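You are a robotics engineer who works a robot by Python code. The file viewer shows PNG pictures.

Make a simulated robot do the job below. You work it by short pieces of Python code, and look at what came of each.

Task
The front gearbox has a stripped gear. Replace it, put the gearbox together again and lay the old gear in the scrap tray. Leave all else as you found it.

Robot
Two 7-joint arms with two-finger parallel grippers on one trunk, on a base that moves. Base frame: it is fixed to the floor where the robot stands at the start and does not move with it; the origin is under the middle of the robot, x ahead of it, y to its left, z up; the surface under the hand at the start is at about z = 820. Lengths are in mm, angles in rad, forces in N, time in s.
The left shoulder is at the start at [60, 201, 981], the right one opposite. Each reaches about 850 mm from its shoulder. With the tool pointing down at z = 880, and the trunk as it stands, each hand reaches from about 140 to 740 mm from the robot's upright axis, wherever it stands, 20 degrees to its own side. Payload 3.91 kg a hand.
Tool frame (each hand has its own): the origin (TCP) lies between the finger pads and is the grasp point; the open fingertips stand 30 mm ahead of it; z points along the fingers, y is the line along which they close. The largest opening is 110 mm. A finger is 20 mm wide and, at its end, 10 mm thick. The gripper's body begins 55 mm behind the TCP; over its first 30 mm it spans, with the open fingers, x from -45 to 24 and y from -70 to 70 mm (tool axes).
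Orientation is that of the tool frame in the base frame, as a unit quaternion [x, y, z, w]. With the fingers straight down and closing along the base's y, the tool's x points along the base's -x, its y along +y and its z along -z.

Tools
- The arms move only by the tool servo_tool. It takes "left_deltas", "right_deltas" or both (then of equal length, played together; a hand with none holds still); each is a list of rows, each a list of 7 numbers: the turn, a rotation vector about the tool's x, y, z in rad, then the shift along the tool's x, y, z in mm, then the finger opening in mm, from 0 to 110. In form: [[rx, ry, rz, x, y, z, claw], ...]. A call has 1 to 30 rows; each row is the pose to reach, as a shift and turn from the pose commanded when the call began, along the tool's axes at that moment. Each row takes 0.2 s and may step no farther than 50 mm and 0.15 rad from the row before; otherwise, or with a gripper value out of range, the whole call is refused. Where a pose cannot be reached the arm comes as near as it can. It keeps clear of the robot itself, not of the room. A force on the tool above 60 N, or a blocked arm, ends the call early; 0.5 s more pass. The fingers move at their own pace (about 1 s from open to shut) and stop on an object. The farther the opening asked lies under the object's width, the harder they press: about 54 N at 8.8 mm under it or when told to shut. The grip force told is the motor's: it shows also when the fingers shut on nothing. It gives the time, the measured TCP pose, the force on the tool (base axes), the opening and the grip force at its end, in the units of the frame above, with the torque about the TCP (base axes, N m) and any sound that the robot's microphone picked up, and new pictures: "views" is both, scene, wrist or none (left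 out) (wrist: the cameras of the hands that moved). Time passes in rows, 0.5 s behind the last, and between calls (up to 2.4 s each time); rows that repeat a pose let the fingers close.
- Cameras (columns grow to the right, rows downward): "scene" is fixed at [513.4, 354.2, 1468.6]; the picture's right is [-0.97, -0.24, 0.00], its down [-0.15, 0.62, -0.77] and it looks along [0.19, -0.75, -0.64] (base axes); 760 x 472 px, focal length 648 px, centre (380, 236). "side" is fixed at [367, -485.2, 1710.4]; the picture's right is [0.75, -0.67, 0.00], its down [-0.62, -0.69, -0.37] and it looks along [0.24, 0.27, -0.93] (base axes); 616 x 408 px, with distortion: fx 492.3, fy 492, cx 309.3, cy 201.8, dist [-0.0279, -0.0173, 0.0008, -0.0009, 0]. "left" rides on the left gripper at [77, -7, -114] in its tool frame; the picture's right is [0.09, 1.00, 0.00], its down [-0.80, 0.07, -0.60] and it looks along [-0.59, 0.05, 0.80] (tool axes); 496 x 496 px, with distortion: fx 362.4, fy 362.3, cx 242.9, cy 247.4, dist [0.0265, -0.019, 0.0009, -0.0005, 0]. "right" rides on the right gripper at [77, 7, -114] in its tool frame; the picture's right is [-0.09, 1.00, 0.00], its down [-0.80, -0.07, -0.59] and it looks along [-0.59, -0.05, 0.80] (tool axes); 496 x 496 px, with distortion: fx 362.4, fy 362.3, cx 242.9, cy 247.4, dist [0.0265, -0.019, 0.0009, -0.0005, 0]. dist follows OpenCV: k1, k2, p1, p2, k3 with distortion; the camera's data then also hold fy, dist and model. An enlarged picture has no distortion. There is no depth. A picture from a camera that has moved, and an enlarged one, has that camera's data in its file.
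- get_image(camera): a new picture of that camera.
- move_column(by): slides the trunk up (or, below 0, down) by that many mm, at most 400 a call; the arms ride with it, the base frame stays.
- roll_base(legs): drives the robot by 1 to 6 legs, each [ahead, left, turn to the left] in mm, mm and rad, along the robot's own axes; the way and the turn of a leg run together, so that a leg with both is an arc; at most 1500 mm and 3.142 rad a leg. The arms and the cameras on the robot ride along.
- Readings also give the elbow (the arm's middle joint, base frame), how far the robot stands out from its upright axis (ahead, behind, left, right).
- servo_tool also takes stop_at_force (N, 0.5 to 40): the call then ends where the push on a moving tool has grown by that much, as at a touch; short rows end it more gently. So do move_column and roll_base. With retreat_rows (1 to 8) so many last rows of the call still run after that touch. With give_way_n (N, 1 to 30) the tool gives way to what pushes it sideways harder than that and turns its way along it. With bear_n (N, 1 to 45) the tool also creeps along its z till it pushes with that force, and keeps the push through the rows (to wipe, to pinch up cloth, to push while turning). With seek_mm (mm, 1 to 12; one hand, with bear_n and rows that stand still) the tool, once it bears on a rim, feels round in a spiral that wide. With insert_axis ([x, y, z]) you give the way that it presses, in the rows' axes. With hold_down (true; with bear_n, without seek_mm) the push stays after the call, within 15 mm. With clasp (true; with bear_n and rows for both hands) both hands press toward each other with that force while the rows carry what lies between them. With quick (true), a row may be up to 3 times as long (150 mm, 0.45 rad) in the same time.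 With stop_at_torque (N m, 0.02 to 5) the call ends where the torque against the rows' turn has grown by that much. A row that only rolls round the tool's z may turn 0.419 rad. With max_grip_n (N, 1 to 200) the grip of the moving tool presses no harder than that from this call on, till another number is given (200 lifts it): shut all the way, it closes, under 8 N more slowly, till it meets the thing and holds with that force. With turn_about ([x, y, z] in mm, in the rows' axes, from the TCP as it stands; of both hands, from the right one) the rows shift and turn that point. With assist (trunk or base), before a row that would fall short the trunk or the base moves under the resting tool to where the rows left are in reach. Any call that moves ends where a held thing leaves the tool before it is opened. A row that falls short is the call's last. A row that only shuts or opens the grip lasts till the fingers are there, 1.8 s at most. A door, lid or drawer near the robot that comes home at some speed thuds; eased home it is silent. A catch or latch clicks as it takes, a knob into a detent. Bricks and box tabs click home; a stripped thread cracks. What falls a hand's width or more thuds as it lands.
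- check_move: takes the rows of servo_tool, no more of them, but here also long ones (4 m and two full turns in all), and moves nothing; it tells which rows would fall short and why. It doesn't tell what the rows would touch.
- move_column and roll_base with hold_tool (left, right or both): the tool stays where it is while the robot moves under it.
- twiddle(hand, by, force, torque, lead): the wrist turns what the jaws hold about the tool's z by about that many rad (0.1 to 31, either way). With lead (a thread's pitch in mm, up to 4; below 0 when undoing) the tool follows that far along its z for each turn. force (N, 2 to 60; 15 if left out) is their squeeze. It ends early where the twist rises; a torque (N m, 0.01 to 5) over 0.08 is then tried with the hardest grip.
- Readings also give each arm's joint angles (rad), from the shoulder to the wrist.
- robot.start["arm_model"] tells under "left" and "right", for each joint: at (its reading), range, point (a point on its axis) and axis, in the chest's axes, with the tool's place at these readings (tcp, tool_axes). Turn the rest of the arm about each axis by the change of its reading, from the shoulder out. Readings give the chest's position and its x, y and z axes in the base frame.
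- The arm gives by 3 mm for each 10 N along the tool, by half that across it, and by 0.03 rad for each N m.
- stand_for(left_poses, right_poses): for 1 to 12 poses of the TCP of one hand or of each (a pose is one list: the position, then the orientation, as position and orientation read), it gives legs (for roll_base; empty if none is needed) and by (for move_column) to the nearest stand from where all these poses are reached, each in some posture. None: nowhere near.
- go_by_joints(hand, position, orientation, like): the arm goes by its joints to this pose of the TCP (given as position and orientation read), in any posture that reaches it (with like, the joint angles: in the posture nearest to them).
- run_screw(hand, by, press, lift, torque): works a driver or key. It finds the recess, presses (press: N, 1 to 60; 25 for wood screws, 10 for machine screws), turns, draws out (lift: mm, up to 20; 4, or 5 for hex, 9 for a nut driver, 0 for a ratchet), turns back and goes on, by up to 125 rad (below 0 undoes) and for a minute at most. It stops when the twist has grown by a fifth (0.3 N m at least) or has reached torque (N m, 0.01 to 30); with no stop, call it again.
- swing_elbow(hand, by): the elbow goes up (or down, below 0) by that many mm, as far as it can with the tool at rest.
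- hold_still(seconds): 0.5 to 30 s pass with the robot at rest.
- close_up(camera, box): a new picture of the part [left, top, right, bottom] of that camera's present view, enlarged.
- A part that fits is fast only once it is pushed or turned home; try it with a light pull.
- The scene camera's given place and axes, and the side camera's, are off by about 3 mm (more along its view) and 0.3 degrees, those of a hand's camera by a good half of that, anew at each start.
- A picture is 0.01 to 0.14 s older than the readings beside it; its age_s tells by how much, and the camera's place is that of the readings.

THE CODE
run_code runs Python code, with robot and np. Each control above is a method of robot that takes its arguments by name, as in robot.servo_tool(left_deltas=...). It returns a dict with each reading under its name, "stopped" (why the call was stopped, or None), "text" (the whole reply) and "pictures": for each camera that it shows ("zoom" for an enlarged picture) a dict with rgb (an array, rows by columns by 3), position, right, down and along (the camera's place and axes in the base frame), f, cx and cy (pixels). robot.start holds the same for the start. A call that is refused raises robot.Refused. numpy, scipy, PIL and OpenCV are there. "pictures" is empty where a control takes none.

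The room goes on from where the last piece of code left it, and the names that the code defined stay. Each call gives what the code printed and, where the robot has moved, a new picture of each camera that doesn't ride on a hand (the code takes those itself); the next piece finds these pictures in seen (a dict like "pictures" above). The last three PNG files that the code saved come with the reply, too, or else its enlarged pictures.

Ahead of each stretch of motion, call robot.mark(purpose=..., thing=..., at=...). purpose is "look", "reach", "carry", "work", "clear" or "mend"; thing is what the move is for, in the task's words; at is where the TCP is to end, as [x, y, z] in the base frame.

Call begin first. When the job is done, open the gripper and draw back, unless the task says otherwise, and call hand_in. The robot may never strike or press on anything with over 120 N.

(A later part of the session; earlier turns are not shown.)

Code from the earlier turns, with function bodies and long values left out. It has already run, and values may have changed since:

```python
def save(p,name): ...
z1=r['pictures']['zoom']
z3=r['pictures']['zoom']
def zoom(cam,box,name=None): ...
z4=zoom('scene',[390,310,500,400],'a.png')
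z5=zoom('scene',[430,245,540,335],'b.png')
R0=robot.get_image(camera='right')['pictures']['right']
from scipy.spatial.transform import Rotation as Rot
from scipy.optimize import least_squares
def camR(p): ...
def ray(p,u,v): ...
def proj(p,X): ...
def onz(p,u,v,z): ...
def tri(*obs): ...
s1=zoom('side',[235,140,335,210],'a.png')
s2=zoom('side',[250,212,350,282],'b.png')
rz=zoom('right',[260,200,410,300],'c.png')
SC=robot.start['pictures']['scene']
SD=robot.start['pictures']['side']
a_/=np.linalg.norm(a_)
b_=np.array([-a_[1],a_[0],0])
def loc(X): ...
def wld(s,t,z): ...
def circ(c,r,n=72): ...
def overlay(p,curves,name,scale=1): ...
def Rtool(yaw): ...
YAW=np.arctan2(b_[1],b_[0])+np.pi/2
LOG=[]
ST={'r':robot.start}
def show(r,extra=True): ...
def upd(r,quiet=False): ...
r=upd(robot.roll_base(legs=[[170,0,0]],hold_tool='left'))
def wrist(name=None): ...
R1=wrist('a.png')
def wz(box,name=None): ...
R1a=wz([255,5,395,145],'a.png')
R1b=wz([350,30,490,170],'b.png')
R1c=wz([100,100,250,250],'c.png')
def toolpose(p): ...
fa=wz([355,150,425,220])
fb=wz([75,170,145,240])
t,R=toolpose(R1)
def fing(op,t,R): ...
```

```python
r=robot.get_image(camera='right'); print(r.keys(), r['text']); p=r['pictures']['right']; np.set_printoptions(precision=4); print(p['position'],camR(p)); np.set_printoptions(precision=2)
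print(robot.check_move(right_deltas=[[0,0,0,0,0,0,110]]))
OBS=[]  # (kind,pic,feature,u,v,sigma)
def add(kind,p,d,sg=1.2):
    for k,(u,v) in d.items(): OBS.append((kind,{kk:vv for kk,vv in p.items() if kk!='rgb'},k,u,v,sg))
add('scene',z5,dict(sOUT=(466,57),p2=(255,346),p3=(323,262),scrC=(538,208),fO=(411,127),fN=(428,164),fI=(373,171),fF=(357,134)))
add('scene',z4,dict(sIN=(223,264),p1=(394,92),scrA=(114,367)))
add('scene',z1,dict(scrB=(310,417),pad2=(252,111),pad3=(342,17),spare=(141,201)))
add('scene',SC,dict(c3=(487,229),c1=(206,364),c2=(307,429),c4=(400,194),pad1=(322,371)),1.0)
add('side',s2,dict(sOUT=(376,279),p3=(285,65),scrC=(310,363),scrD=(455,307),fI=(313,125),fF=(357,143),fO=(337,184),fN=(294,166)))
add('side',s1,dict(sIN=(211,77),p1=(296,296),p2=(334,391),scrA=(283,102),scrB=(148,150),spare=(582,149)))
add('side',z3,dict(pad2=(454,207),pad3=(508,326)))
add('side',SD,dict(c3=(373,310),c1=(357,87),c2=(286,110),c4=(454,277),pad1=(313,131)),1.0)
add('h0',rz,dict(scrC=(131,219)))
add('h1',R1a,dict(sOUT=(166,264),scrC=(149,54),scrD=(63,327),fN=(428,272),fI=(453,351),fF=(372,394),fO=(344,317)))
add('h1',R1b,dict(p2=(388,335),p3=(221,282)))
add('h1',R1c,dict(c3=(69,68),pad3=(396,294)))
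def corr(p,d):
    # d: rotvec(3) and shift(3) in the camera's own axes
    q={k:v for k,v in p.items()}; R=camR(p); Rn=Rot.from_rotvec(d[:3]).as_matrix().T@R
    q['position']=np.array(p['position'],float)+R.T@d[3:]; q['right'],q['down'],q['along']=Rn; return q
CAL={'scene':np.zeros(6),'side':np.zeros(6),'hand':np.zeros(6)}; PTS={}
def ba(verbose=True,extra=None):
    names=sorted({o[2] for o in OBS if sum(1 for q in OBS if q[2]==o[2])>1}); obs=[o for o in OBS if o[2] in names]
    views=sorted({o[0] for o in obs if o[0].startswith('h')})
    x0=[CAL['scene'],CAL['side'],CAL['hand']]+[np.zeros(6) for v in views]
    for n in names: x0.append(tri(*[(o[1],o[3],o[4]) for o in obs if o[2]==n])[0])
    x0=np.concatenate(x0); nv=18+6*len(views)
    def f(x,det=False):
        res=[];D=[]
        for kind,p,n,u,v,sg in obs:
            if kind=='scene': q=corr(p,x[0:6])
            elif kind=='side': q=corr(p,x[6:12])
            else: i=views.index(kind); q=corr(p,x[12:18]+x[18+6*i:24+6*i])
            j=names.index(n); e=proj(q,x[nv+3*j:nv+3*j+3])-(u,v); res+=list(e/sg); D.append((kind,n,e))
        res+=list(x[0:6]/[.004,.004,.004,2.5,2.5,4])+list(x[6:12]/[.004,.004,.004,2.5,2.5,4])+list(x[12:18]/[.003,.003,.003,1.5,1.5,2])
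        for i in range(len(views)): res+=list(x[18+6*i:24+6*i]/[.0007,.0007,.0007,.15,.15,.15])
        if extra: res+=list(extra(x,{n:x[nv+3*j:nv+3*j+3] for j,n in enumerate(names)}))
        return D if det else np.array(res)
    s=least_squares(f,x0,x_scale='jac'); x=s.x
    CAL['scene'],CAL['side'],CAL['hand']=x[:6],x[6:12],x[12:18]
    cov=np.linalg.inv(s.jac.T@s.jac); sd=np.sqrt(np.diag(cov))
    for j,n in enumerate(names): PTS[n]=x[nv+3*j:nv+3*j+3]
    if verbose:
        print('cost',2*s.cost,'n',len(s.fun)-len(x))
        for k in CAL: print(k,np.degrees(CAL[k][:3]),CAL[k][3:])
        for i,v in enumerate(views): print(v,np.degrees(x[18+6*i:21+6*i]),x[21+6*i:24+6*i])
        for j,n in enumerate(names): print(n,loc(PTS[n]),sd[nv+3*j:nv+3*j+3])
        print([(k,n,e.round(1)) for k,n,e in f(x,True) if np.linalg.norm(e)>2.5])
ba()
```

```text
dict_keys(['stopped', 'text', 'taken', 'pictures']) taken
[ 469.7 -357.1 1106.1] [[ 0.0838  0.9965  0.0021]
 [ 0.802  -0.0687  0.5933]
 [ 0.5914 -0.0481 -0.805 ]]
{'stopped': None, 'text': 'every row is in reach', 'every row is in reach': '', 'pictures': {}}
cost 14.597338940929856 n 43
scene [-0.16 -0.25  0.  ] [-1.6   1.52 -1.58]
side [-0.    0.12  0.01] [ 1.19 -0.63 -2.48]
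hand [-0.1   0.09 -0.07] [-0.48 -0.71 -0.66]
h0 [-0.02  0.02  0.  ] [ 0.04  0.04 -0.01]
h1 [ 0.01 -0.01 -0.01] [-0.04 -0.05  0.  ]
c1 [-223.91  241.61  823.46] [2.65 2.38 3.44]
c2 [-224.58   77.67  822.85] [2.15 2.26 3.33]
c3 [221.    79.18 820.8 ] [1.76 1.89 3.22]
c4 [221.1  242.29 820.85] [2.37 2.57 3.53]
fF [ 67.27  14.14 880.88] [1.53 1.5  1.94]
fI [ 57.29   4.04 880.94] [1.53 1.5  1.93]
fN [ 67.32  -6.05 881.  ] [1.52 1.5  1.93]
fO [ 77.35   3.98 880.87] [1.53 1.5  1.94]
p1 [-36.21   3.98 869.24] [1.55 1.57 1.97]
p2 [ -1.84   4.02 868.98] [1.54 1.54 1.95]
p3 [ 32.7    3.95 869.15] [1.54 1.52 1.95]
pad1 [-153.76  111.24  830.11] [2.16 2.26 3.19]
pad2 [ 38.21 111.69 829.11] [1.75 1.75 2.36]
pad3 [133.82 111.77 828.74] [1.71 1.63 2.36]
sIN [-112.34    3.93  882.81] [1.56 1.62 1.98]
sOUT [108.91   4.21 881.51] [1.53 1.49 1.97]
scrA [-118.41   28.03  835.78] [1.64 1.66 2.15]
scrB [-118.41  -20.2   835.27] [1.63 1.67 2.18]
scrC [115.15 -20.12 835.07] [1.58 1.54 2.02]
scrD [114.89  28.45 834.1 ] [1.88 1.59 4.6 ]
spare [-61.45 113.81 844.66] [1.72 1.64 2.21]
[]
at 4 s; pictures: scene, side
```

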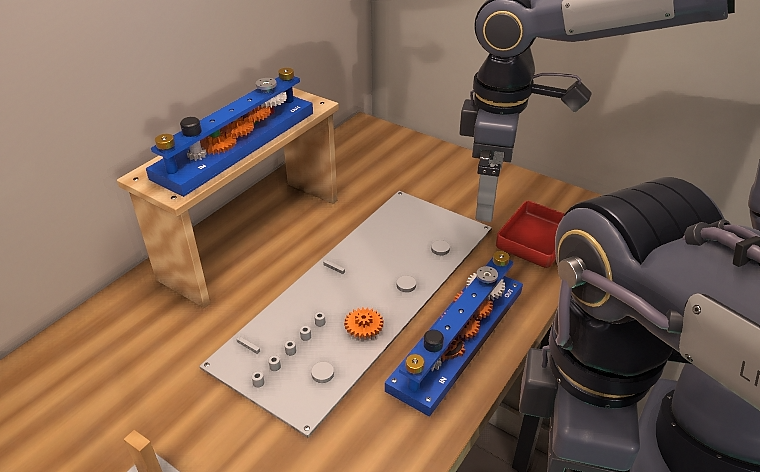

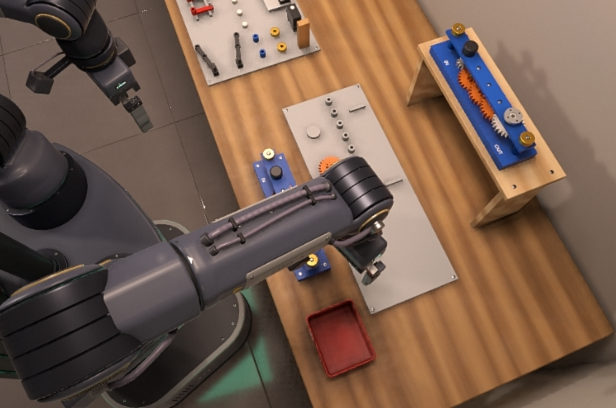

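```python
def meas():
    r=ST['r']; return np.array(r['right_position'],float),Rot.from_quat(r['right_orientation'])
def rows_for(poses,base=None):
    p0,R0_=base if base is not None else meas(); out=[]
    for p,R,op in poses:
        out.append([float(x) for x in (R0_.inv()*R).as_rotvec()]+[float(x) for x in R0_.inv().apply(p-p0)]+[float(np.clip(op,0,110))])
    return out
def smooth_path(pts,rad=25):
    pts=[np.array(p,float) for p in pts]; out=[pts[0]]
    for i in range(1,len(pts)-1):
        A,B,C=pts[i-1],pts[i],pts[i+1]; la,lc=np.linalg.norm(B-A),np.linalg.norm(C-B)
        ra=rad[i-1] if isinstance(rad,(list,tuple)) else rad
        d1=min(ra,la*(0.5 if i>1 else 0.999)); d2=min(ra,lc*(0.5 if i<len(pts)-2 else 0.999)); d1=d2=min(d1,d2)
        P,Q=B+(A-B)*d1/la,B+(C-B)*d2/lc
        for u in np.linspace(0,1,12): out.append((1-u)**2*P+2*u*(1-u)*B+u*u*Q)
    out.append(pts[-1]); out=np.array(out); s=np.r_[0,np.cumsum(np.linalg.norm(np.diff(out,axis=0),axis=1))]
    return out,s
def plan(wps,R1_,op1,op0=None,v=36,rad=25,nmin=3,rot=(0,1),opw=(0,1),base=None,n=None):
    p0,R0_=base if base is not None else meas()
    if op0 is None: op0=ST.get('op',110)
    P,s=smooth_path([p0]+list(wps),rad); L=s[-1]; rv=(R0_.inv()*R1_).as_rotvec(); ang=np.linalg.norm(rv)
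    if n is None: n=int(max(nmin,np.ceil(1.5*L/v),np.ceil(1.5*ang/0.135/(rot[1]-rot[0]))))
    n=min(n,30); poses=[]
    for i in range(1,n+1):
        u=i/n; e=3*u*u-2*u**3
        p=np.array([np.interp(e*L,s,P[:,k]) for k in range(3)])
        w=np.clip((u-rot[0])/(rot[1]-rot[0]),0,1); w=3*w*w-2*w**3
        o=np.clip((u-opw[0])/(opw[1]-opw[0]),0,1)
        poses.append((p,R0_*Rot.from_rotvec(rv*w),op0+(op1-op0)*o))
    return poses
def run(poses,base=None,**kw):
    rows=rows_for(poses,base); r=robot.servo_tool(right_deltas=rows,**kw); ST['op']=rows[-1][6]; upd(r)
    ex=[l for l in r['text'].split('\n') if not l.startswith(('t:','left_','right_pos','right_ori','right_wrist','right_torq','right_open','right_fing','right_joint','right_elb','trunk','robot x','stands','chest'))]
    if ex: print('   ',' | '.join(ex))
    return r
def go(wps,yaw,op,pk={},**kw):
    poses=plan(wps,Rtool(yaw),op,**pk); return run(poses,**kw)
YN=YAW-np.pi/4
tg=wld(108.9,4.2,930)
robot.mark(purpose='reach',thing='thumb nut at OUT',at=list(tg))
r=go([tg],YN,36)
H2=wrist('a.png'); t,R=toolpose(H2); print(R.T@(H2['position']-t))
H2a=wz([170,120,330,280],'b.png')
zoom('scene',[450,200,550,290],'c.png');
```

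```text
t 5.9 loc [110.67   2.85 932.  ] rot(a,b,z) deg [  0.13  -0.23 -44.97] F(a,b,z) [ 1.31 -0.37 -0.5 ] T [0.02, 0.03, 0.0] open 35.6 grip 0.1 stopped None
    right joints allow a turn about the tool's z of: [3.491, -2.443]
[  76.35    7.46 -113.91]
at 6 s; pictures: scene, side, a.png, b.png, c.png
```

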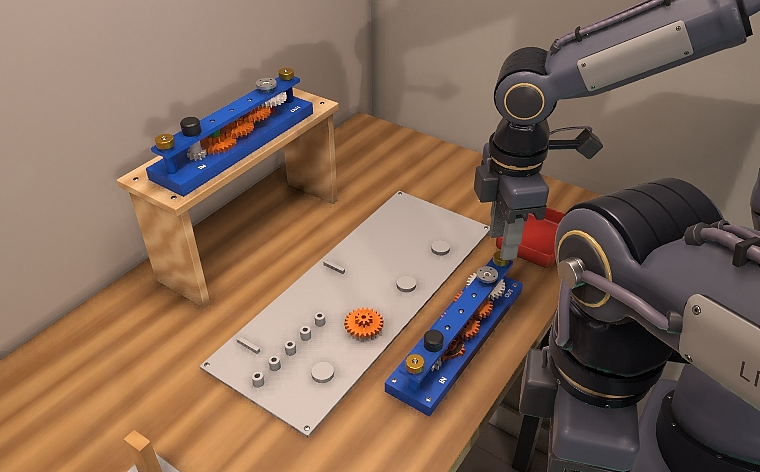

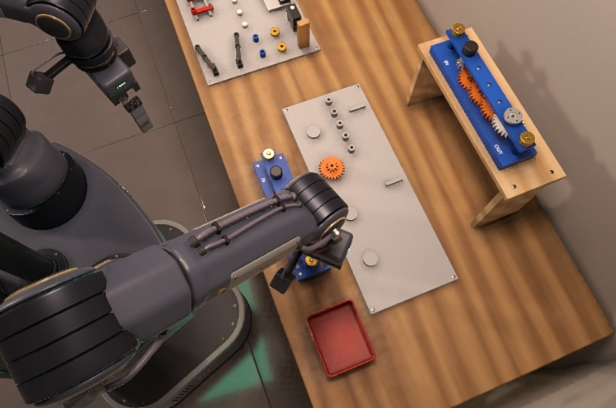

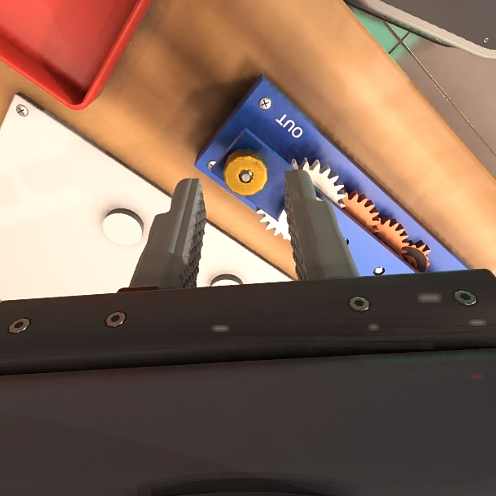

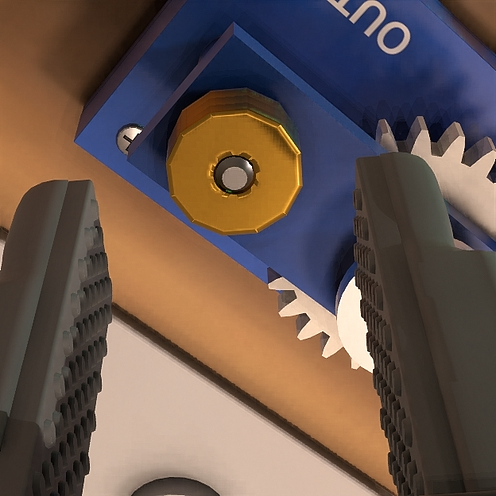

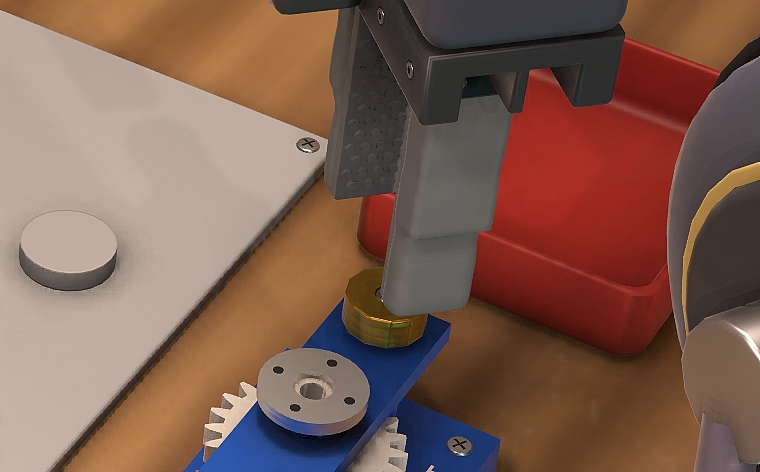

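```python
fc=wz([160,160,240,240],'a.png'); fd=wz([262,155,342,235],'b.png'); H2b=wz([200,70,320,190],'c.png')
H2c=wz([0,80,170,250]); H2d=wz([320,180,450,310])
```

```text
at 6 s; pictures: a.png, b.png, c.png
```

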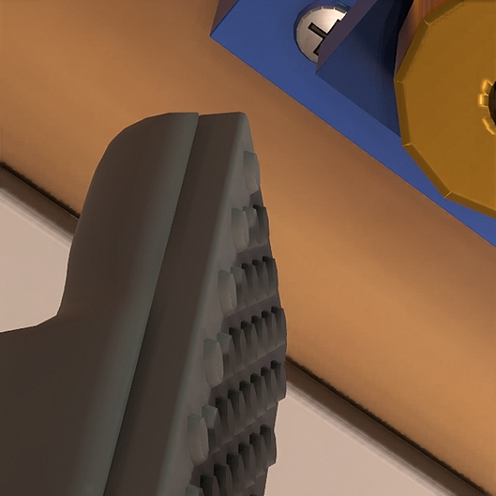

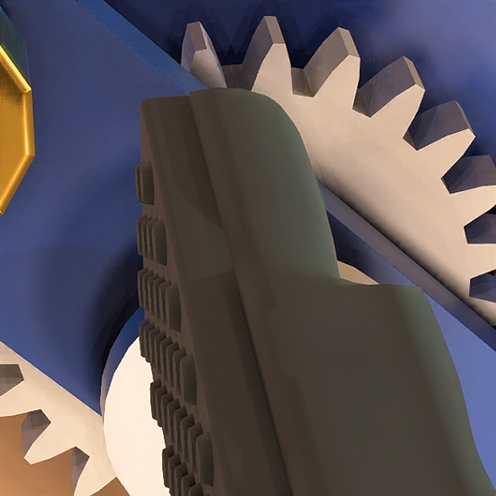

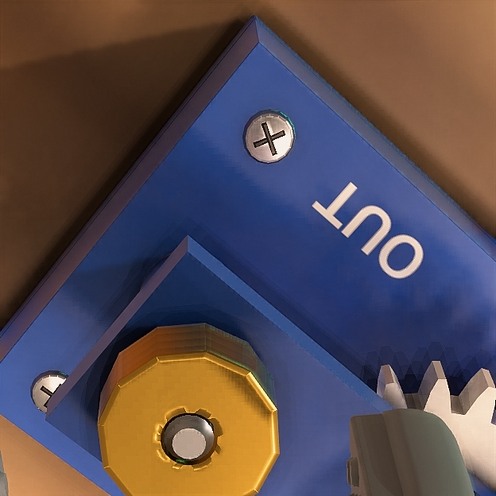

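```python
save(H2c,'a.png'); save(H2d,'b.png')
S2=zoom('scene',[480,215,540,275],'c.png')
```

```text
at 6 s; pictures: a.png, b.png, c.png
```

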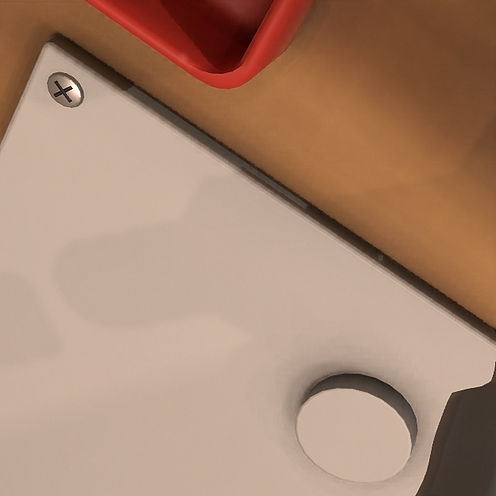

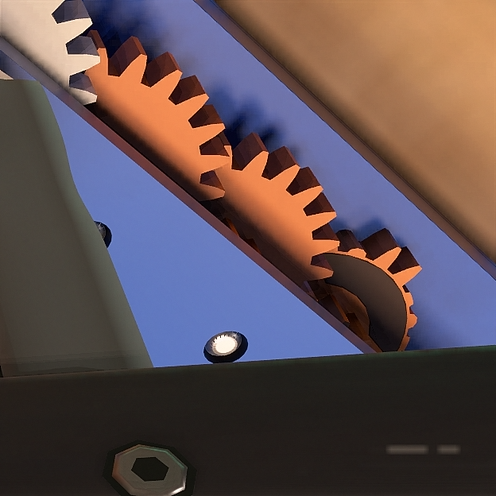

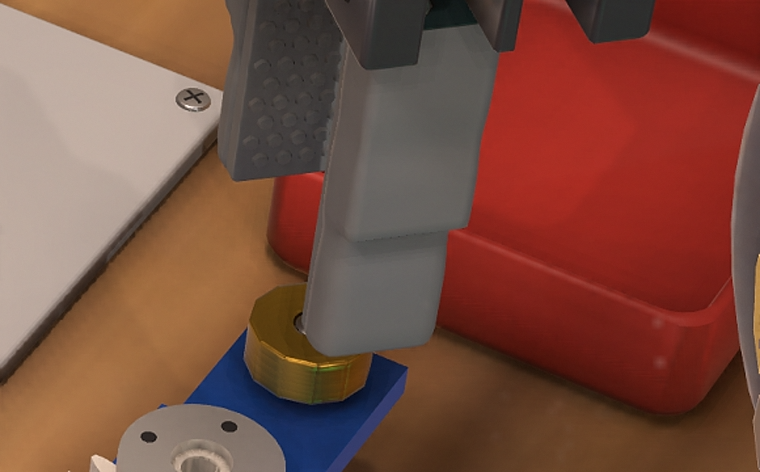

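```python
add('h2',H2a,dict(sOUT=(234,178)))
add('h2',H2b,dict(scrC=(269,138),sOUT=(188,444)))
add('h2',H2c,dict(c3=(64,91),pad3=(354,435)))
add('h2',H2d,dict(p2=(225,344)))
add('scene',S2,dict(c3=(193,97)))
MP=np.array([76.7,6.95,-114.]); MR=np.array([[-0.0894,0.996,0.0006],[-0.800,-0.0714,-0.5956],[-0.5932,-0.0538,0.8032]])
def intool(p,d=None):
    q={k:v for k,v in p.items() if k!='rgb'}; q['position']=MP.copy(); q['right'],q['down'],q['along']=MR
    return corr(q,CAL['hand'] if d is None else d)
FING=[(fa,1,1,110,179/1.5,146/1.5),(fa,-1,1,110,124/1.5,562/1.5),(fb,1,-1,110,443/1.5,155/1.5),(fb,-1,-1,110,571/1.5,542/1.5),(fc,1,-1,35.8,247,112),(fd,1,1,35.8,141,99)]
def fres(d,w,g,zt):
    return np.concatenate([proj(intool(p,d),[sx*w,sy*(op/2+g),zt])-(u,v) for p,sx,sy,op,u,v in FING])
s=least_squares(lambda x:np.r_[fres(x[:6],*x[6:])/2,x[:6]/[.003,.003,.003,1.5,1.5,2],(x[8]-30)/0.3],[0,0,0,0,0,0,9.5,0.5,30],x_scale='jac')
print(np.degrees(s.x[:3]),s.x[3:],fres(s.x[:6],*s.x[6:])); FP=s.x[6:].copy()
import inspect
def ba(verbose=True,usef=True):
    names=sorted({o[2] for o in OBS if sum(1 for q in OBS if q[2]==o[2])>1}); obs=[o for o in OBS if o[2] in names]
    views=sorted({o[0] for o in obs if o[0].startswith('h')})
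    x0=[CAL['scene'],CAL['side'],CAL['hand'],FP]+[np.zeros(6) for v in views]
    for n in names: x0.append(PTS[n] if n in PTS else tri(*[(o[1],o[3],o[4]) for o in obs if o[2]==n])[0])
    x0=np.concatenate(x0); nv=21+6*len(views)
    def f(x,det=False):
        res=[];D=[];cache={}
        for kind,p,n,u,v,sg in obs:
            key=(kind,p['f'],p['cx'],p['cy'])
            if key not in cache:
                if kind=='scene': q=corr(p,x[0:6])
                elif kind=='side': q=corr(p,x[6:12])
                else: i=views.index(kind); q=corr(p,x[12:18]+x[21+6*i:27+6*i])
                cache[key]=q
            j=names.index(n); e=proj(cache[key],x[nv+3*j:nv+3*j+3])-(u,v); res+=list(e/sg); D.append((kind,n,e))
        res+=list(x[0:6]/[.004,.004,.004,2.5,2.5,4])+list(x[6:12]/[.004,.004,.004,2.5,2.5,4])+list(x[12:18]/[.003,.003,.003,1.5,1.5,2])
        for i in range(len(views)): res+=list(x[21+6*i:27+6*i]/[.0015,.0015,.0015,.5,.5,.5])
        res+=list(fres(x[12:18],*x[18:21])/(3 if usef else 300))+[(x[20]-30)/0.4]
        return D if det else np.array(res)
    s=least_squares(f,x0,x_scale='jac'); x=s.x
    CAL['scene'],CAL['side'],CAL['hand']=x[:6],x[6:12],x[12:18]; FP[:]=x[18:21]
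    cov=np.linalg.inv(s.jac.T@s.jac); sd=np.sqrt(np.diag(cov))
    for j,n in enumerate(names): PTS[n]=x[nv+3*j:nv+3*j+3]
    for i,v in enumerate(views): VIEW[v]=x[21+6*i:27+6*i]
    if verbose:
        print('cost',2*s.cost,'n',len(s.fun)-len(x),'FP',FP)
        for k in CAL: print(k,np.degrees(CAL[k][:3]),CAL[k][3:])
        for i,v in enumerate(views): print(v,np.degrees(VIEW[v][:3]),VIEW[v][3:])
        for j,n in enumerate(names): print(n,loc(PTS[n]),sd[nv+3*j:nv+3*j+3])
        print([(k,n,e.round(1)) for k,n,e in f(x,True) if np.linalg.norm(e)>2.5])
VIEW={}
ba()
def tool_from(p,view=None):
    q=corr(p,CAL['hand']+(VIEW[view] if view else 0)); m=intool(p)
    R=camR(q).T@camR(m); return q['position']-R@m['position'],R
t,R=tool_from(H2,'h2'); print(loc(t),'stud in tool',R.T@(PTS['sOUT']-t))
```

```text
[-0.01  0.02 -0.02] [-0.45  0.17 -2.38  9.59  0.66 30.05] [ 0.02  0.06  0.75  0.01  0.63  0.26 -0.55  0.22 -0.17 -0.67 -0.85  0.08]
cost 22.70316717848605 n 67 FP [ 9.6   0.69 30.08]
scene [-0.1  -0.14 -0.09] [-1.37  0.93 -0.32]
side [-0.01  0.07  0.02] [ 0.95 -0.45 -1.28]
hand [-0.13  0.07 -0.02] [-0.61 -0.17 -2.51]
h0 [-0.03  0.05  0.01] [ 0.3   0.18 -0.04]
h1 [ 0.05  0.02 -0.06] [ 0.09 -0.5  -0.14]
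h2 [-0.04 -0.06  0.05] [-0.5   0.09  0.02]
c1 [-222.26  239.19  825.72] [2.29 1.94 2.91]
c2 [-222.93   75.96  825.23] [1.7  1.84 2.82]
c3 [220.3   76.58 826.61] [0.83 0.83 1.68]
c4 [221.   239.67 824.08] [1.88 2.01 2.95]
fF [ 67.91  12.77 883.51] [0.69 0.51 1.18]
fI [ 57.97   2.71 883.55] [0.68 0.53 1.17]
fN [ 67.97  -7.33 883.64] [0.65 0.51 1.18]
fO [ 77.96   2.65 883.53] [0.67 0.49 1.19]
p1 [-35.21   2.65 871.7 ] [0.78 0.77 1.23]
p2 [ -0.97   2.58 871.4 ] [0.73 0.67 1.14]
p3 [ 33.46   2.62 871.77] [0.7  0.59 1.18]
pad1 [-152.36  109.41  832.51] [1.7  1.8  2.68]
pad2 [ 38.94 109.81 831.9 ] [1.09 0.94 1.65]
pad3 [134.27 109.92 831.66] [1.01 0.57 1.53]
sIN [-111.11    2.63  885.06] [0.85 0.95 1.25]
sOUT [109.37   2.93 884.41] [0.64 0.42 1.2 ]
scrA [-117.12   26.56  838.26] [0.94 0.97 1.39]
scrB [-117.12  -21.48  837.78] [0.89 1.01 1.46]
scrC [115.55 -21.39 838.27] [0.62 0.45 1.32]
scrD [115.39  26.91 837.4 ] [1.18 0.61 4.12]
spare [-60.37 111.98 847.14] [1.09 0.85 1.47]
[]
[110.15   3.15 932.07] stud in tool [-0.45  0.82 47.65]
at 6 s; pictures: none, as the robot has not moved
```

```python
def rel(dloc,dyaw=0,op=None,**pk):
    p0,R0_=meas(); d=a_*dloc[0]+b_*dloc[1]+np.array([0,0,dloc[2]])
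    return plan([p0+d],Rot.from_euler('z',dyaw)*R0_,ST['op'] if op is None else op,**pk)
robot.mark(purpose='reach',thing='thumb nut at OUT',at=list(wld(109.4,2.9,905.5)))
r=run(rel([-0.8,-0.25,-26.5],op=30,n=5))
H3=wrist(); H3a=wz([185,140,305,260],'a.png'); S3=zoom('scene',[475,235,535,285],'b.png')
```

```text
t 8.0 loc [109.2    3.05 905.  ] rot(a,b,z) deg [ -0.07  -0.1  -44.97] F(a,b,z) [ 0.48 -1.    0.1 ] T [0.0, 0.0, 0.01] open 29.9 grip 0.1 stopped None
    right joints allow a turn about the tool's z of: [3.491, -2.618]
at 8 s; pictures: scene, side, a.png, b.png
```

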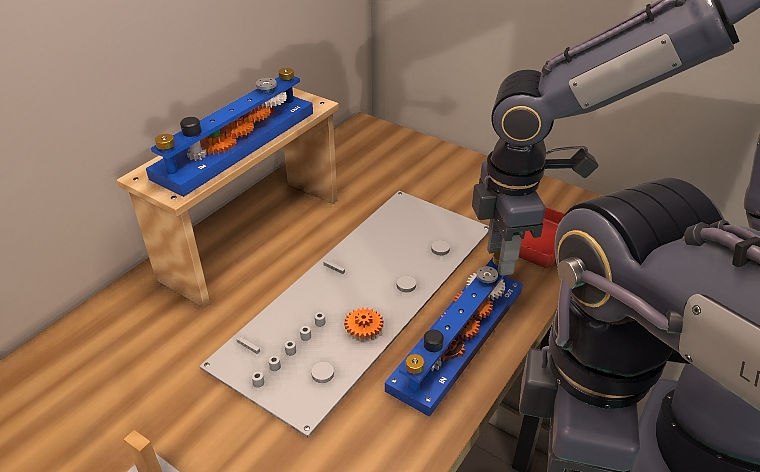

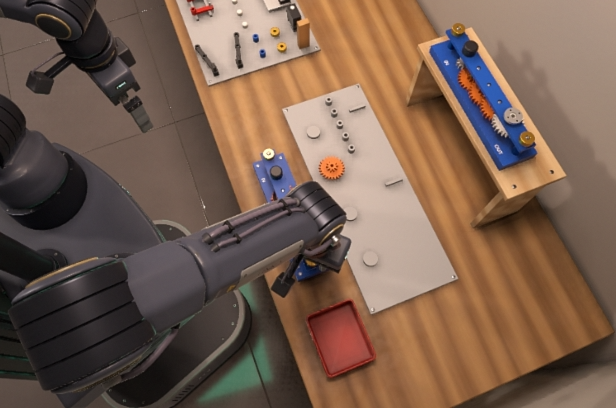

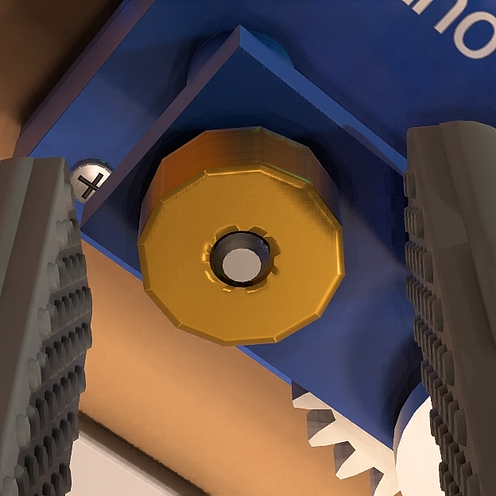

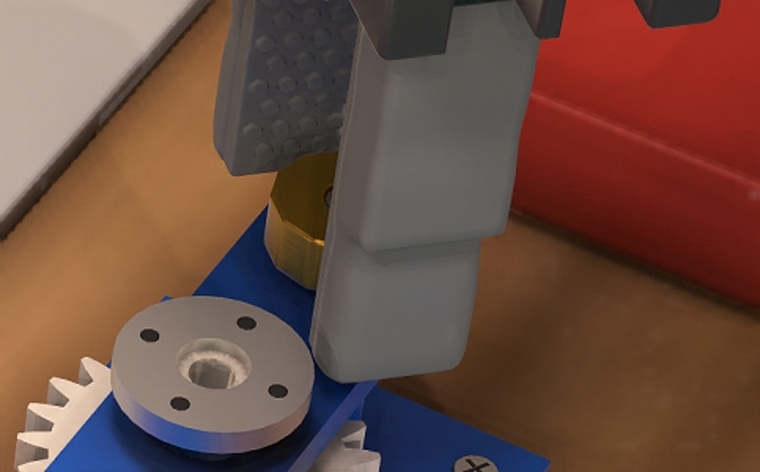

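```python
add('h3',H3a,dict(sOUT=(241,265),scrD=(90,183),brON=(240,25)))
add('h2',H2b,dict(brON=(188,236)))
add('h1',R1a,dict(brON=(114,130)))
add('scene',z5,dict(brON=(529,87)))
add('side',s2,dict(brON=(346,342)))
ba()
t,R=tool_from(H3,'h3'); print(loc(t),'stud in tool',R.T@(PTS['sOUT']-t))
q=intool(H3a)
for z in (19,20,21,22,23):
    P=np.array([onz(q,u,v,z) for u,v in [(139,240),(145,287),(178,326),(225,345),(277,343),(320,315),(343,274),(340,225)]])
    s=least_squares(lambda x:np.linalg.norm(P[:,:2]-x[:2],axis=1)-x[2],[0,0,11]); print(z,s.x,onz(q,241,265,z))
```

```text
cost 90.60931621544825 n 78 FP [ 9.58  0.63 30.09]
scene [-0.07 -0.09 -0.04] [-0.92  1.06 -1.16]
side [-0.02  0.05  0.08] [ 0.85  0.53 -2.72]
hand [ 0.06  0.05 -0.05] [-0.56  0.32 -2.2 ]
h0 [-0.02  0.02  0.  ] [ 0.13  0.13 -0.02]
h1 [ 0.09 -0.02 -0.09] [-0.23 -1.07 -0.46]
h2 [ 0.06 -0.06  0.05] [-0.69 -0.25 -0.31]
h3 [-0.11  0.04 -0.  ] [0.36 1.12 0.76]
brON [122.98 -12.65 870.65] [0.56 0.35 1.24]
c1 [-221.4   238.91  825.56] [2.27 1.92 2.88]
c2 [-222.27   75.48  825.02] [1.68 1.83 2.79]
c3 [220.93  75.4  827.17] [0.78 0.75 1.61]
c4 [222.42 238.85 824.12] [1.86 1.98 2.92]
fF [ 68.87  11.91 883.47] [0.65 0.45 1.14]
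fI [ 58.93   1.87 883.49] [0.63 0.47 1.13]
fN [ 68.91  -8.17 883.59] [0.61 0.46 1.14]
fO [ 78.91   1.79 883.51] [0.62 0.43 1.15]
p1 [-34.35   1.87 871.55] [0.74 0.73 1.2 ]
p2 [  0.03   1.82 871.18] [0.68 0.62 1.1 ]
p3 [ 34.43   1.76 871.63] [0.66 0.53 1.14]
pad1 [-151.55  108.9   832.33] [1.68 1.79 2.66]
pad2 [ 40.02 109.08 831.78] [1.05 0.91 1.62]
pad3 [135.18 108.77 831.75] [0.97 0.5  1.49]
sIN [-110.36    1.94  884.9 ] [0.81 0.92 1.21]
sOUT [110.24   2.18 885.01] [0.6  0.36 1.14]
scrA [-116.36   25.9   838.07] [0.9  0.94 1.36]
scrB [-116.4   -22.22  837.57] [0.86 0.98 1.43]
scrC [116.43 -22.2  838.43] [0.57 0.39 1.28]
scrD [116.78  25.55 839.63] [0.77 0.41 1.64]
spare [-59.41 111.35 846.99] [1.06 0.81 1.43]
[('scene', 'sOUT', array([-1.1, -2.5])), ('h1', 'brON', array([ 0.2, -3.1])), ('scene', 'brON', array([2.3, 3.3])), ('side', 'brON', array([0.1, 4. ]))]
[109.28   2.96 904.04] stud in tool [ 1.25 -0.11 19.03]
19 [ 1.76  0.   10.64] [ 1.09 -0.17 19.  ]
20 [ 1.2  -0.05 10.72] [ 0.52 -0.22 20.  ]
21 [ 0.63 -0.09 10.8 ] [-0.04 -0.27 21.  ]
22 [ 0.07 -0.14 10.88] [-0.61 -0.32 22.  ]
23 [-0.49 -0.19 10.96] [-1.18 -0.37 23.  ]
at 8 s; pictures: none, as the robot has not moved
```

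```python
OBS[:]=[o for o in OBS if o[2]!='brON']; ba(False)
t,R=tool_from(H3,'h3'); print(loc(t),'stud in tool',R.T@(PTS['sOUT']-t),loc(PTS['sOUT']))
robot.mark(purpose='work',thing='thumb nut at OUT',at=list(wld(109.4,2.9,907)))
r=upd(robot.twiddle(hand='right',by=-6.28,force=20,torque=0.8,lead=-1.0)); print(r['text'])
H4=wrist(); H4a=wz([185,140,305,260],'a.png'); S4=zoom('scene',[475,235,535,285],'b.png')
```

```text
[109.53   2.62 904.4 ] stud in tool [ 0.16 -0.27 20.58] [109.83   2.72 883.82]
t 42.3 loc [109.76   2.4  905.8 ] rot(a,b,z) deg [ -0.03   0.16 -44.97] F(a,b,z) [ 0.09  0.03 -1.  ] T [-0.03, -0.01, -0.02] open 33.9 grip 0.0 stopped None
t: 42.3
left_position: [441.3, 57.1, 1029.4]
left_orientation: [-0.002, 1.0, 0.001, -0.001]
left_wrist_force: [-0.8, 0.2, -0.9]
left_mean force: [-0.02, -0.03, 0.03]
left_torque: [-0.01, -0.01, -0.03]
left_opening: 110.1
left_finger_force: 0.1
left_joint angles: [-0.812, 0.096, 0.003, 1.965, -0.244, 1.347, 0.901]
left_elbow: [250.0, 293.9, 1305.4]
right_position: [516.0, -327.3, 905.8]
right_orientation: [-0.213, 0.977, 0.001, 0.001]
right_wrist_force: [0.0, -0.1, -1.0]
right_mean force: [0.54, -0.31, 0.01]
right_torque: [-0.03, -0.01, -0.02]
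right_opening: 33.9
right_finger_force: 0.0
right_joint angles: [0.124, 0.091, -0.145, 2.056, -0.401, 0.937, -0.463]
right_elbow: [261.0, -319.4, 1297.0]
trunk travel left (down, up): [-425.0, 165.0]
robot x, y, heading: [171.5, -1.3, 0.003]
stands out: [391.0, 287.0, 368.0, 391.0]
chest position: [172.2, 0.3, 980.6]
chest axes: [[1.0, 0.0052, -0.001], [-0.0052, 1.0, 0.0005], [0.001, -0.0005, 1.0]]
fingers rolled: -6.283
strokes: 4
at 42 s; pictures: scene, side, a.png, b.png
```

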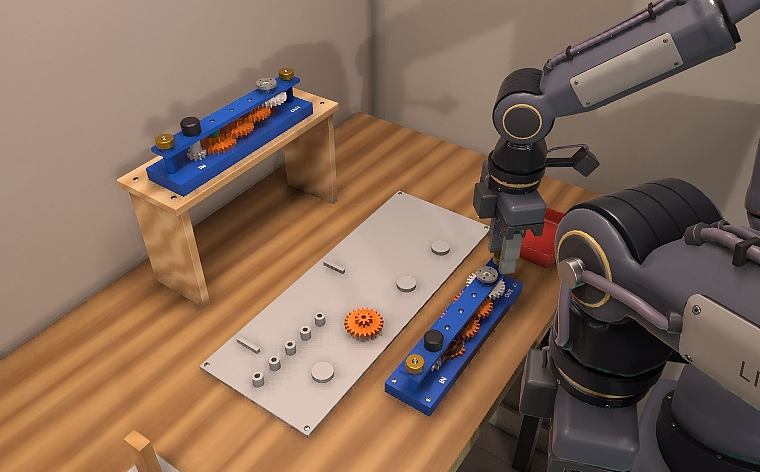

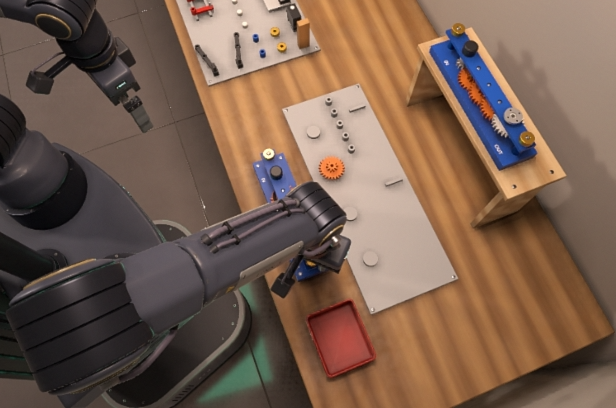

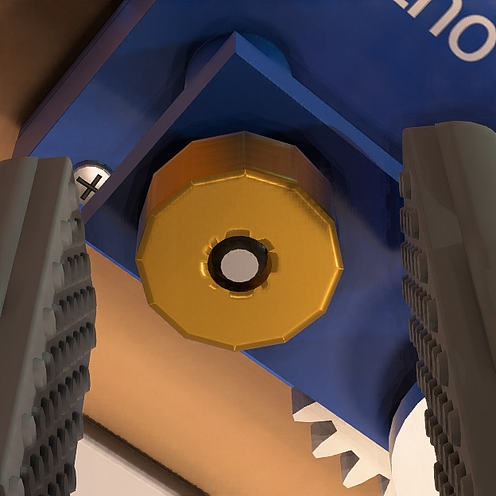

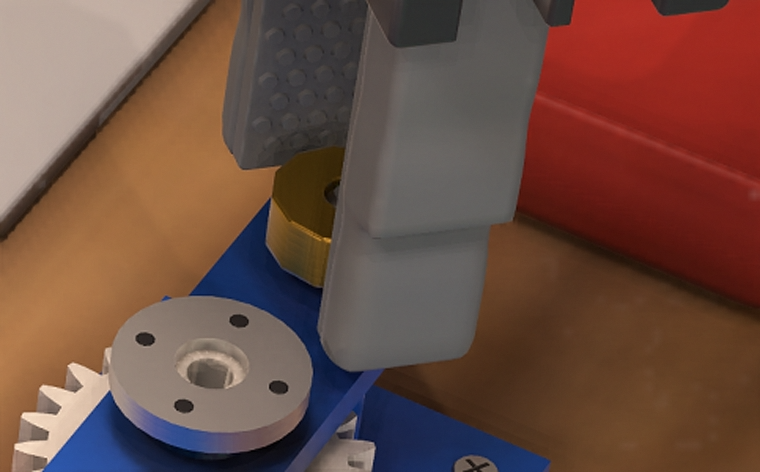

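```python
H4d=wz([320,180,450,310],'a.png'); z4b=zoom('scene',[390,310,500,400],'b.png'); H4=wrist('c.png')
def C(p):
    if p['position'][2]>1600: return corr(p,CAL['side'])
    if p['position'][2]>1400: return corr(p,CAL['scene'])
    return corr(p,CAL['hand'])
for S,hs in ((S3,[(246,323),(278,391),(180,403),(149,335)]),(S4,[(239,321),(279,387),(184,406),(145,339)])):
    P=np.array([loc(onz(C(S),u,v,883.5)) for u,v in hs]); c=P.mean(0); print(c,np.degrees(np.arctan2(P[:,1]-c[1],P[:,0]-c[0])))
```

```text
[ 67.78   2.25 883.5 ] [ -0.02 -90.19 179.95  90.  ]
[ 67.61   2.4  883.5 ] [   4.89  -84.61 -174.98   95.09]
at 42 s; pictures: a.png, b.png, c.png
```

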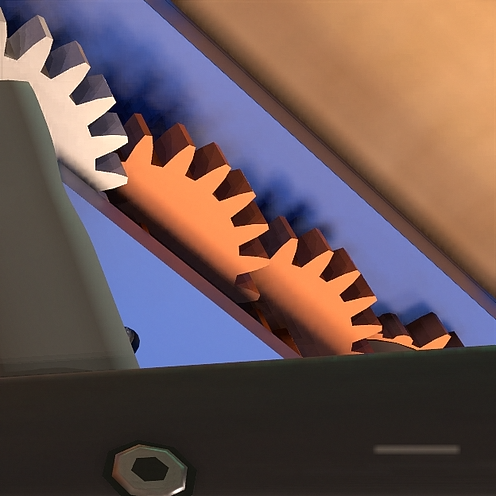

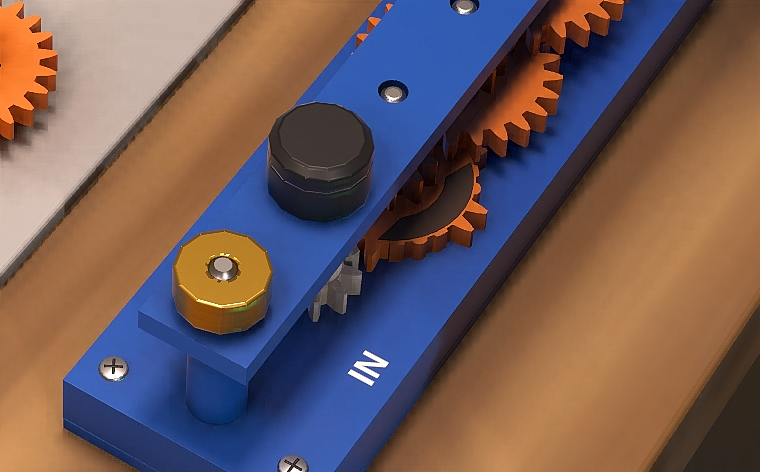

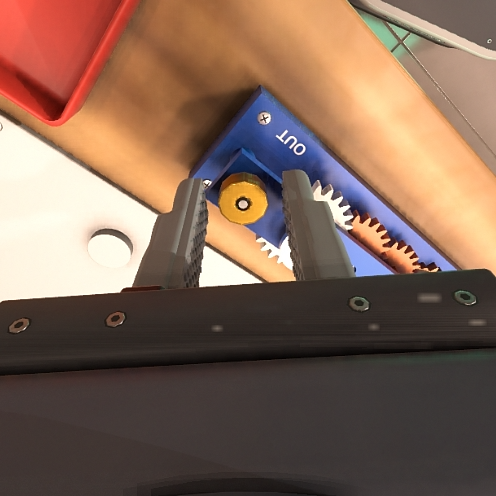

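```python
def srv(rows,**kw):
    rows=[[float(x) for x in r] for r in rows]
    r=robot.servo_tool(right_deltas=rows,**kw); ST['op']=rows[-1][6]; upd(r)
    ex=[l for l in r['text'].split('\n') if not l.startswith(('t:','left_','right_pos','right_ori','right_wrist','right_torq','right_open','right_fing','right_joint','right_elb','trunk','robot x','stands','chest'))]
    if ex: print('   ',' | '.join(ex))
    return r
def ease(total,step=0.40):
    n=int(np.ceil(abs(total)/step))+1; w=np.ones(n); w[0]=w[-1]=0.5
    return np.cumsum(w)/w.sum()
robot.mark(purpose='work',thing='thumb nut at OUT',at=list(wld(109.6,2.7,908)))
dx,dy=-0.5,-0.4
rows=[[0,0,0,dx,dy,0,17],[0,0,0,dx,dy,0,17],[0,0,0,dx,dy,0,17]]
for e in ease(2.34): rows.append([0,0,-2.34*e,dx,dy,-(0.37+1.2)*e,17])
rows+= [rows[-1]]*2
r=srv(rows)
H5=wrist(); H5a=wz([185,140,305,260],'a.png'); S5=zoom('scene',[475,235,535,285],'b.png')
```

```text
t 45.3 loc [109.96   3.01 905.5 ] rot(a,b,z) deg [ 0.07  0.1  89.11] F(a,b,z) [ 1.48  0.34 -4.3 ] T [-0.04, -0.07, 0.02] open 19.6 grip 15.9 stopped None
    right_mean force: [1.18, -1.06, -3.68] | right joints allow a turn about the tool's z of: [5.76, -0.175]
at 45 s; pictures: scene, side, a.png, b.png
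```

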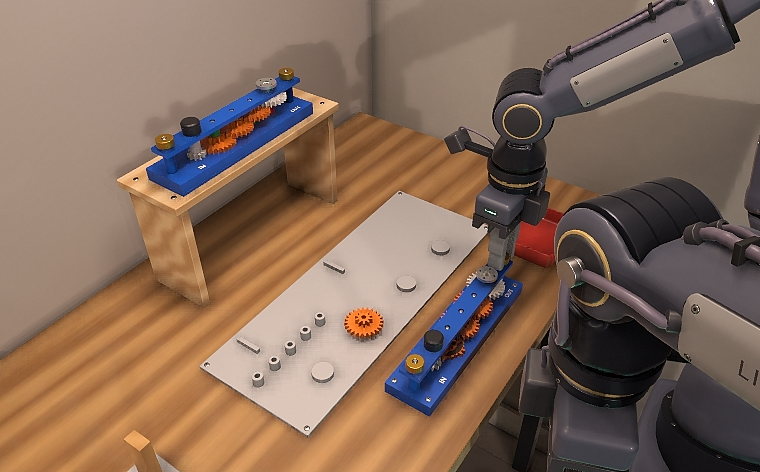

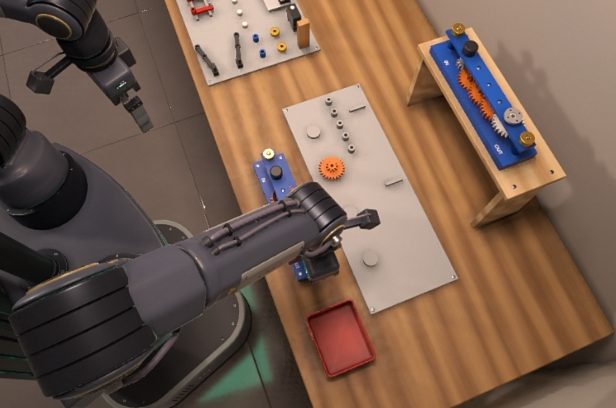

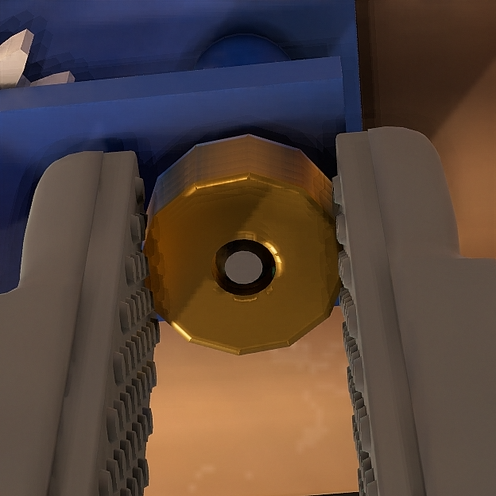

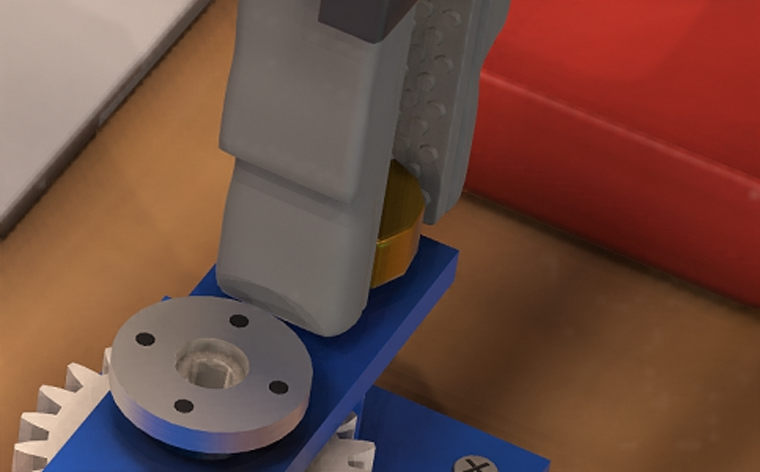

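```python
def undo_stroke(A=4.712,bias=1.2,dz0=0):
    rows=[[0,0,0,0,0,0,25.5]]
    for e in ease(A,0.41): rows.append([0,0,A*e,0,0,(bias+dz0)*e,25.5])
    rows.append([0,0,A,0,0,bias+dz0,17])
    for e in ease(A,0.41): rows.append([0,0,A*(1-e),0,0,bias+dz0-(A/6.283+bias)*e,17])
    rows+=[rows[-1]]*2
    r=srv(rows[:30]); return r
TURN={'OUT':6.28+2.34}
for i in range(2):
    r=undo_stroke(); TURN['OUT']+=4.712
    if r['stopped'] or r['right_mean force'][2]>-1.5: break
print(TURN)
H6=wrist(); H6a=wz([185,140,305,260],'a.png'); S6=zoom('scene',[475,235,535,285],'b.png')
```

```text
t 52.3 loc [110.03   2.82 906.1 ] rot(a,b,z) deg [ 0.68  0.3  89.34] F(a,b,z) [-1.39  0.87 -6.1 ] T [-0.01, 0.02, 0.01] open 19.6 grip 16.2 stopped None
    right_mean force: [2.08, 0.67, -6.9] | right joints allow a turn about the tool's z of: [5.76, -0.175]
t 59.7 loc [109.1    5.04 909.4 ] rot(a,b,z) deg [ 0.18  0.03 89.45] F(a,b,z) [-1.44  3.3  -1.9 ] T [0.0, -0.02, -0.03] open 19.6 grip 16.3 stopped None
    right_mean force: [3.43, 0.2, -1.52] | right joints allow a turn about the tool's z of: [5.76, -0.175]
{'OUT': 18.044}
at 60 s; pictures: scene, side, a.png, b.png
```

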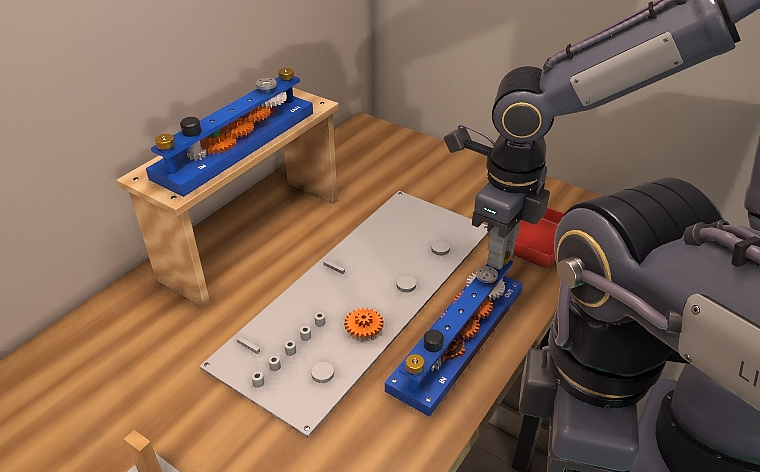

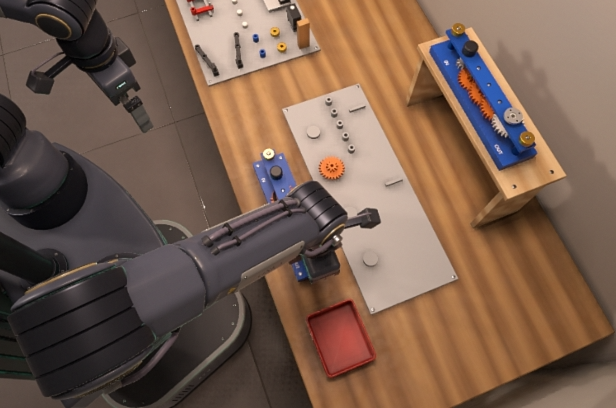

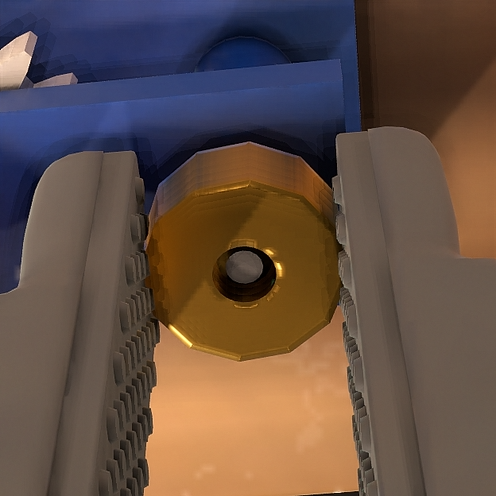

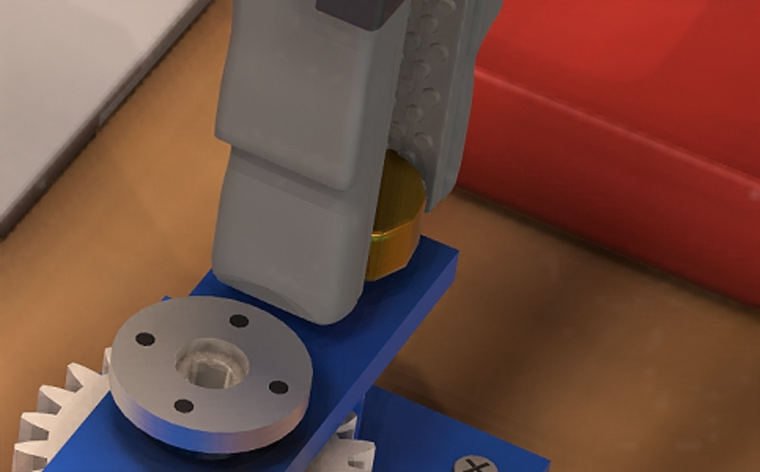

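```python
def vrows(zs,op,dxy=(0,0),dyaw=0,frame='base',lat=None):
    # straight up or down (zs: upward mm), with a sideways shift in base axes
    p0,R0_=meas(); Ri=R0_.inv(); out=[]
    for i,z in enumerate(zs):
        w=1.0 if lat is None else lat[i]
        d=Ri.apply([dxy[0]*w,dxy[1]*w,z]); out.append([0,0,-dyaw*w,d[0],d[1],d[2],op])
    return out
robot.mark(purpose='carry',thing='thumb nut at OUT',at=list(wld(109.6,2.7,925)))
r=srv(vrows([0.7,1.5,2.5,4,6,9,13,16],17,(0.5,0)),stop_at_force=6)
H7=wrist(); H7a=wz([185,140,305,260],'a.png'); S7=zoom('scene',[475,230,535,280],'b.png')
```

```text
t 61.0 loc [109.01   5.   909.5 ] rot(a,b,z) deg [ 0.18  0.03 89.58] F(a,b,z) [-0.73 -0.06 -0.1 ] T [-0.05, -0.06, 0.06] open 19.6 grip 15.9 stopped stopped in row 4 (right hand): the force on the tool changed by as much as was asked; the commanded pose now lies on the row's line, as far along as the tool got
    right joints allow a turn about the tool's z of: [5.76, -0.175] | stopped in row 4 (right hand): the force on the tool changed by as much as was asked; the commanded pose now lies on the row's line, as far along as the tool got
at 61 s; pictures: scene, side, a.png, b.png
```

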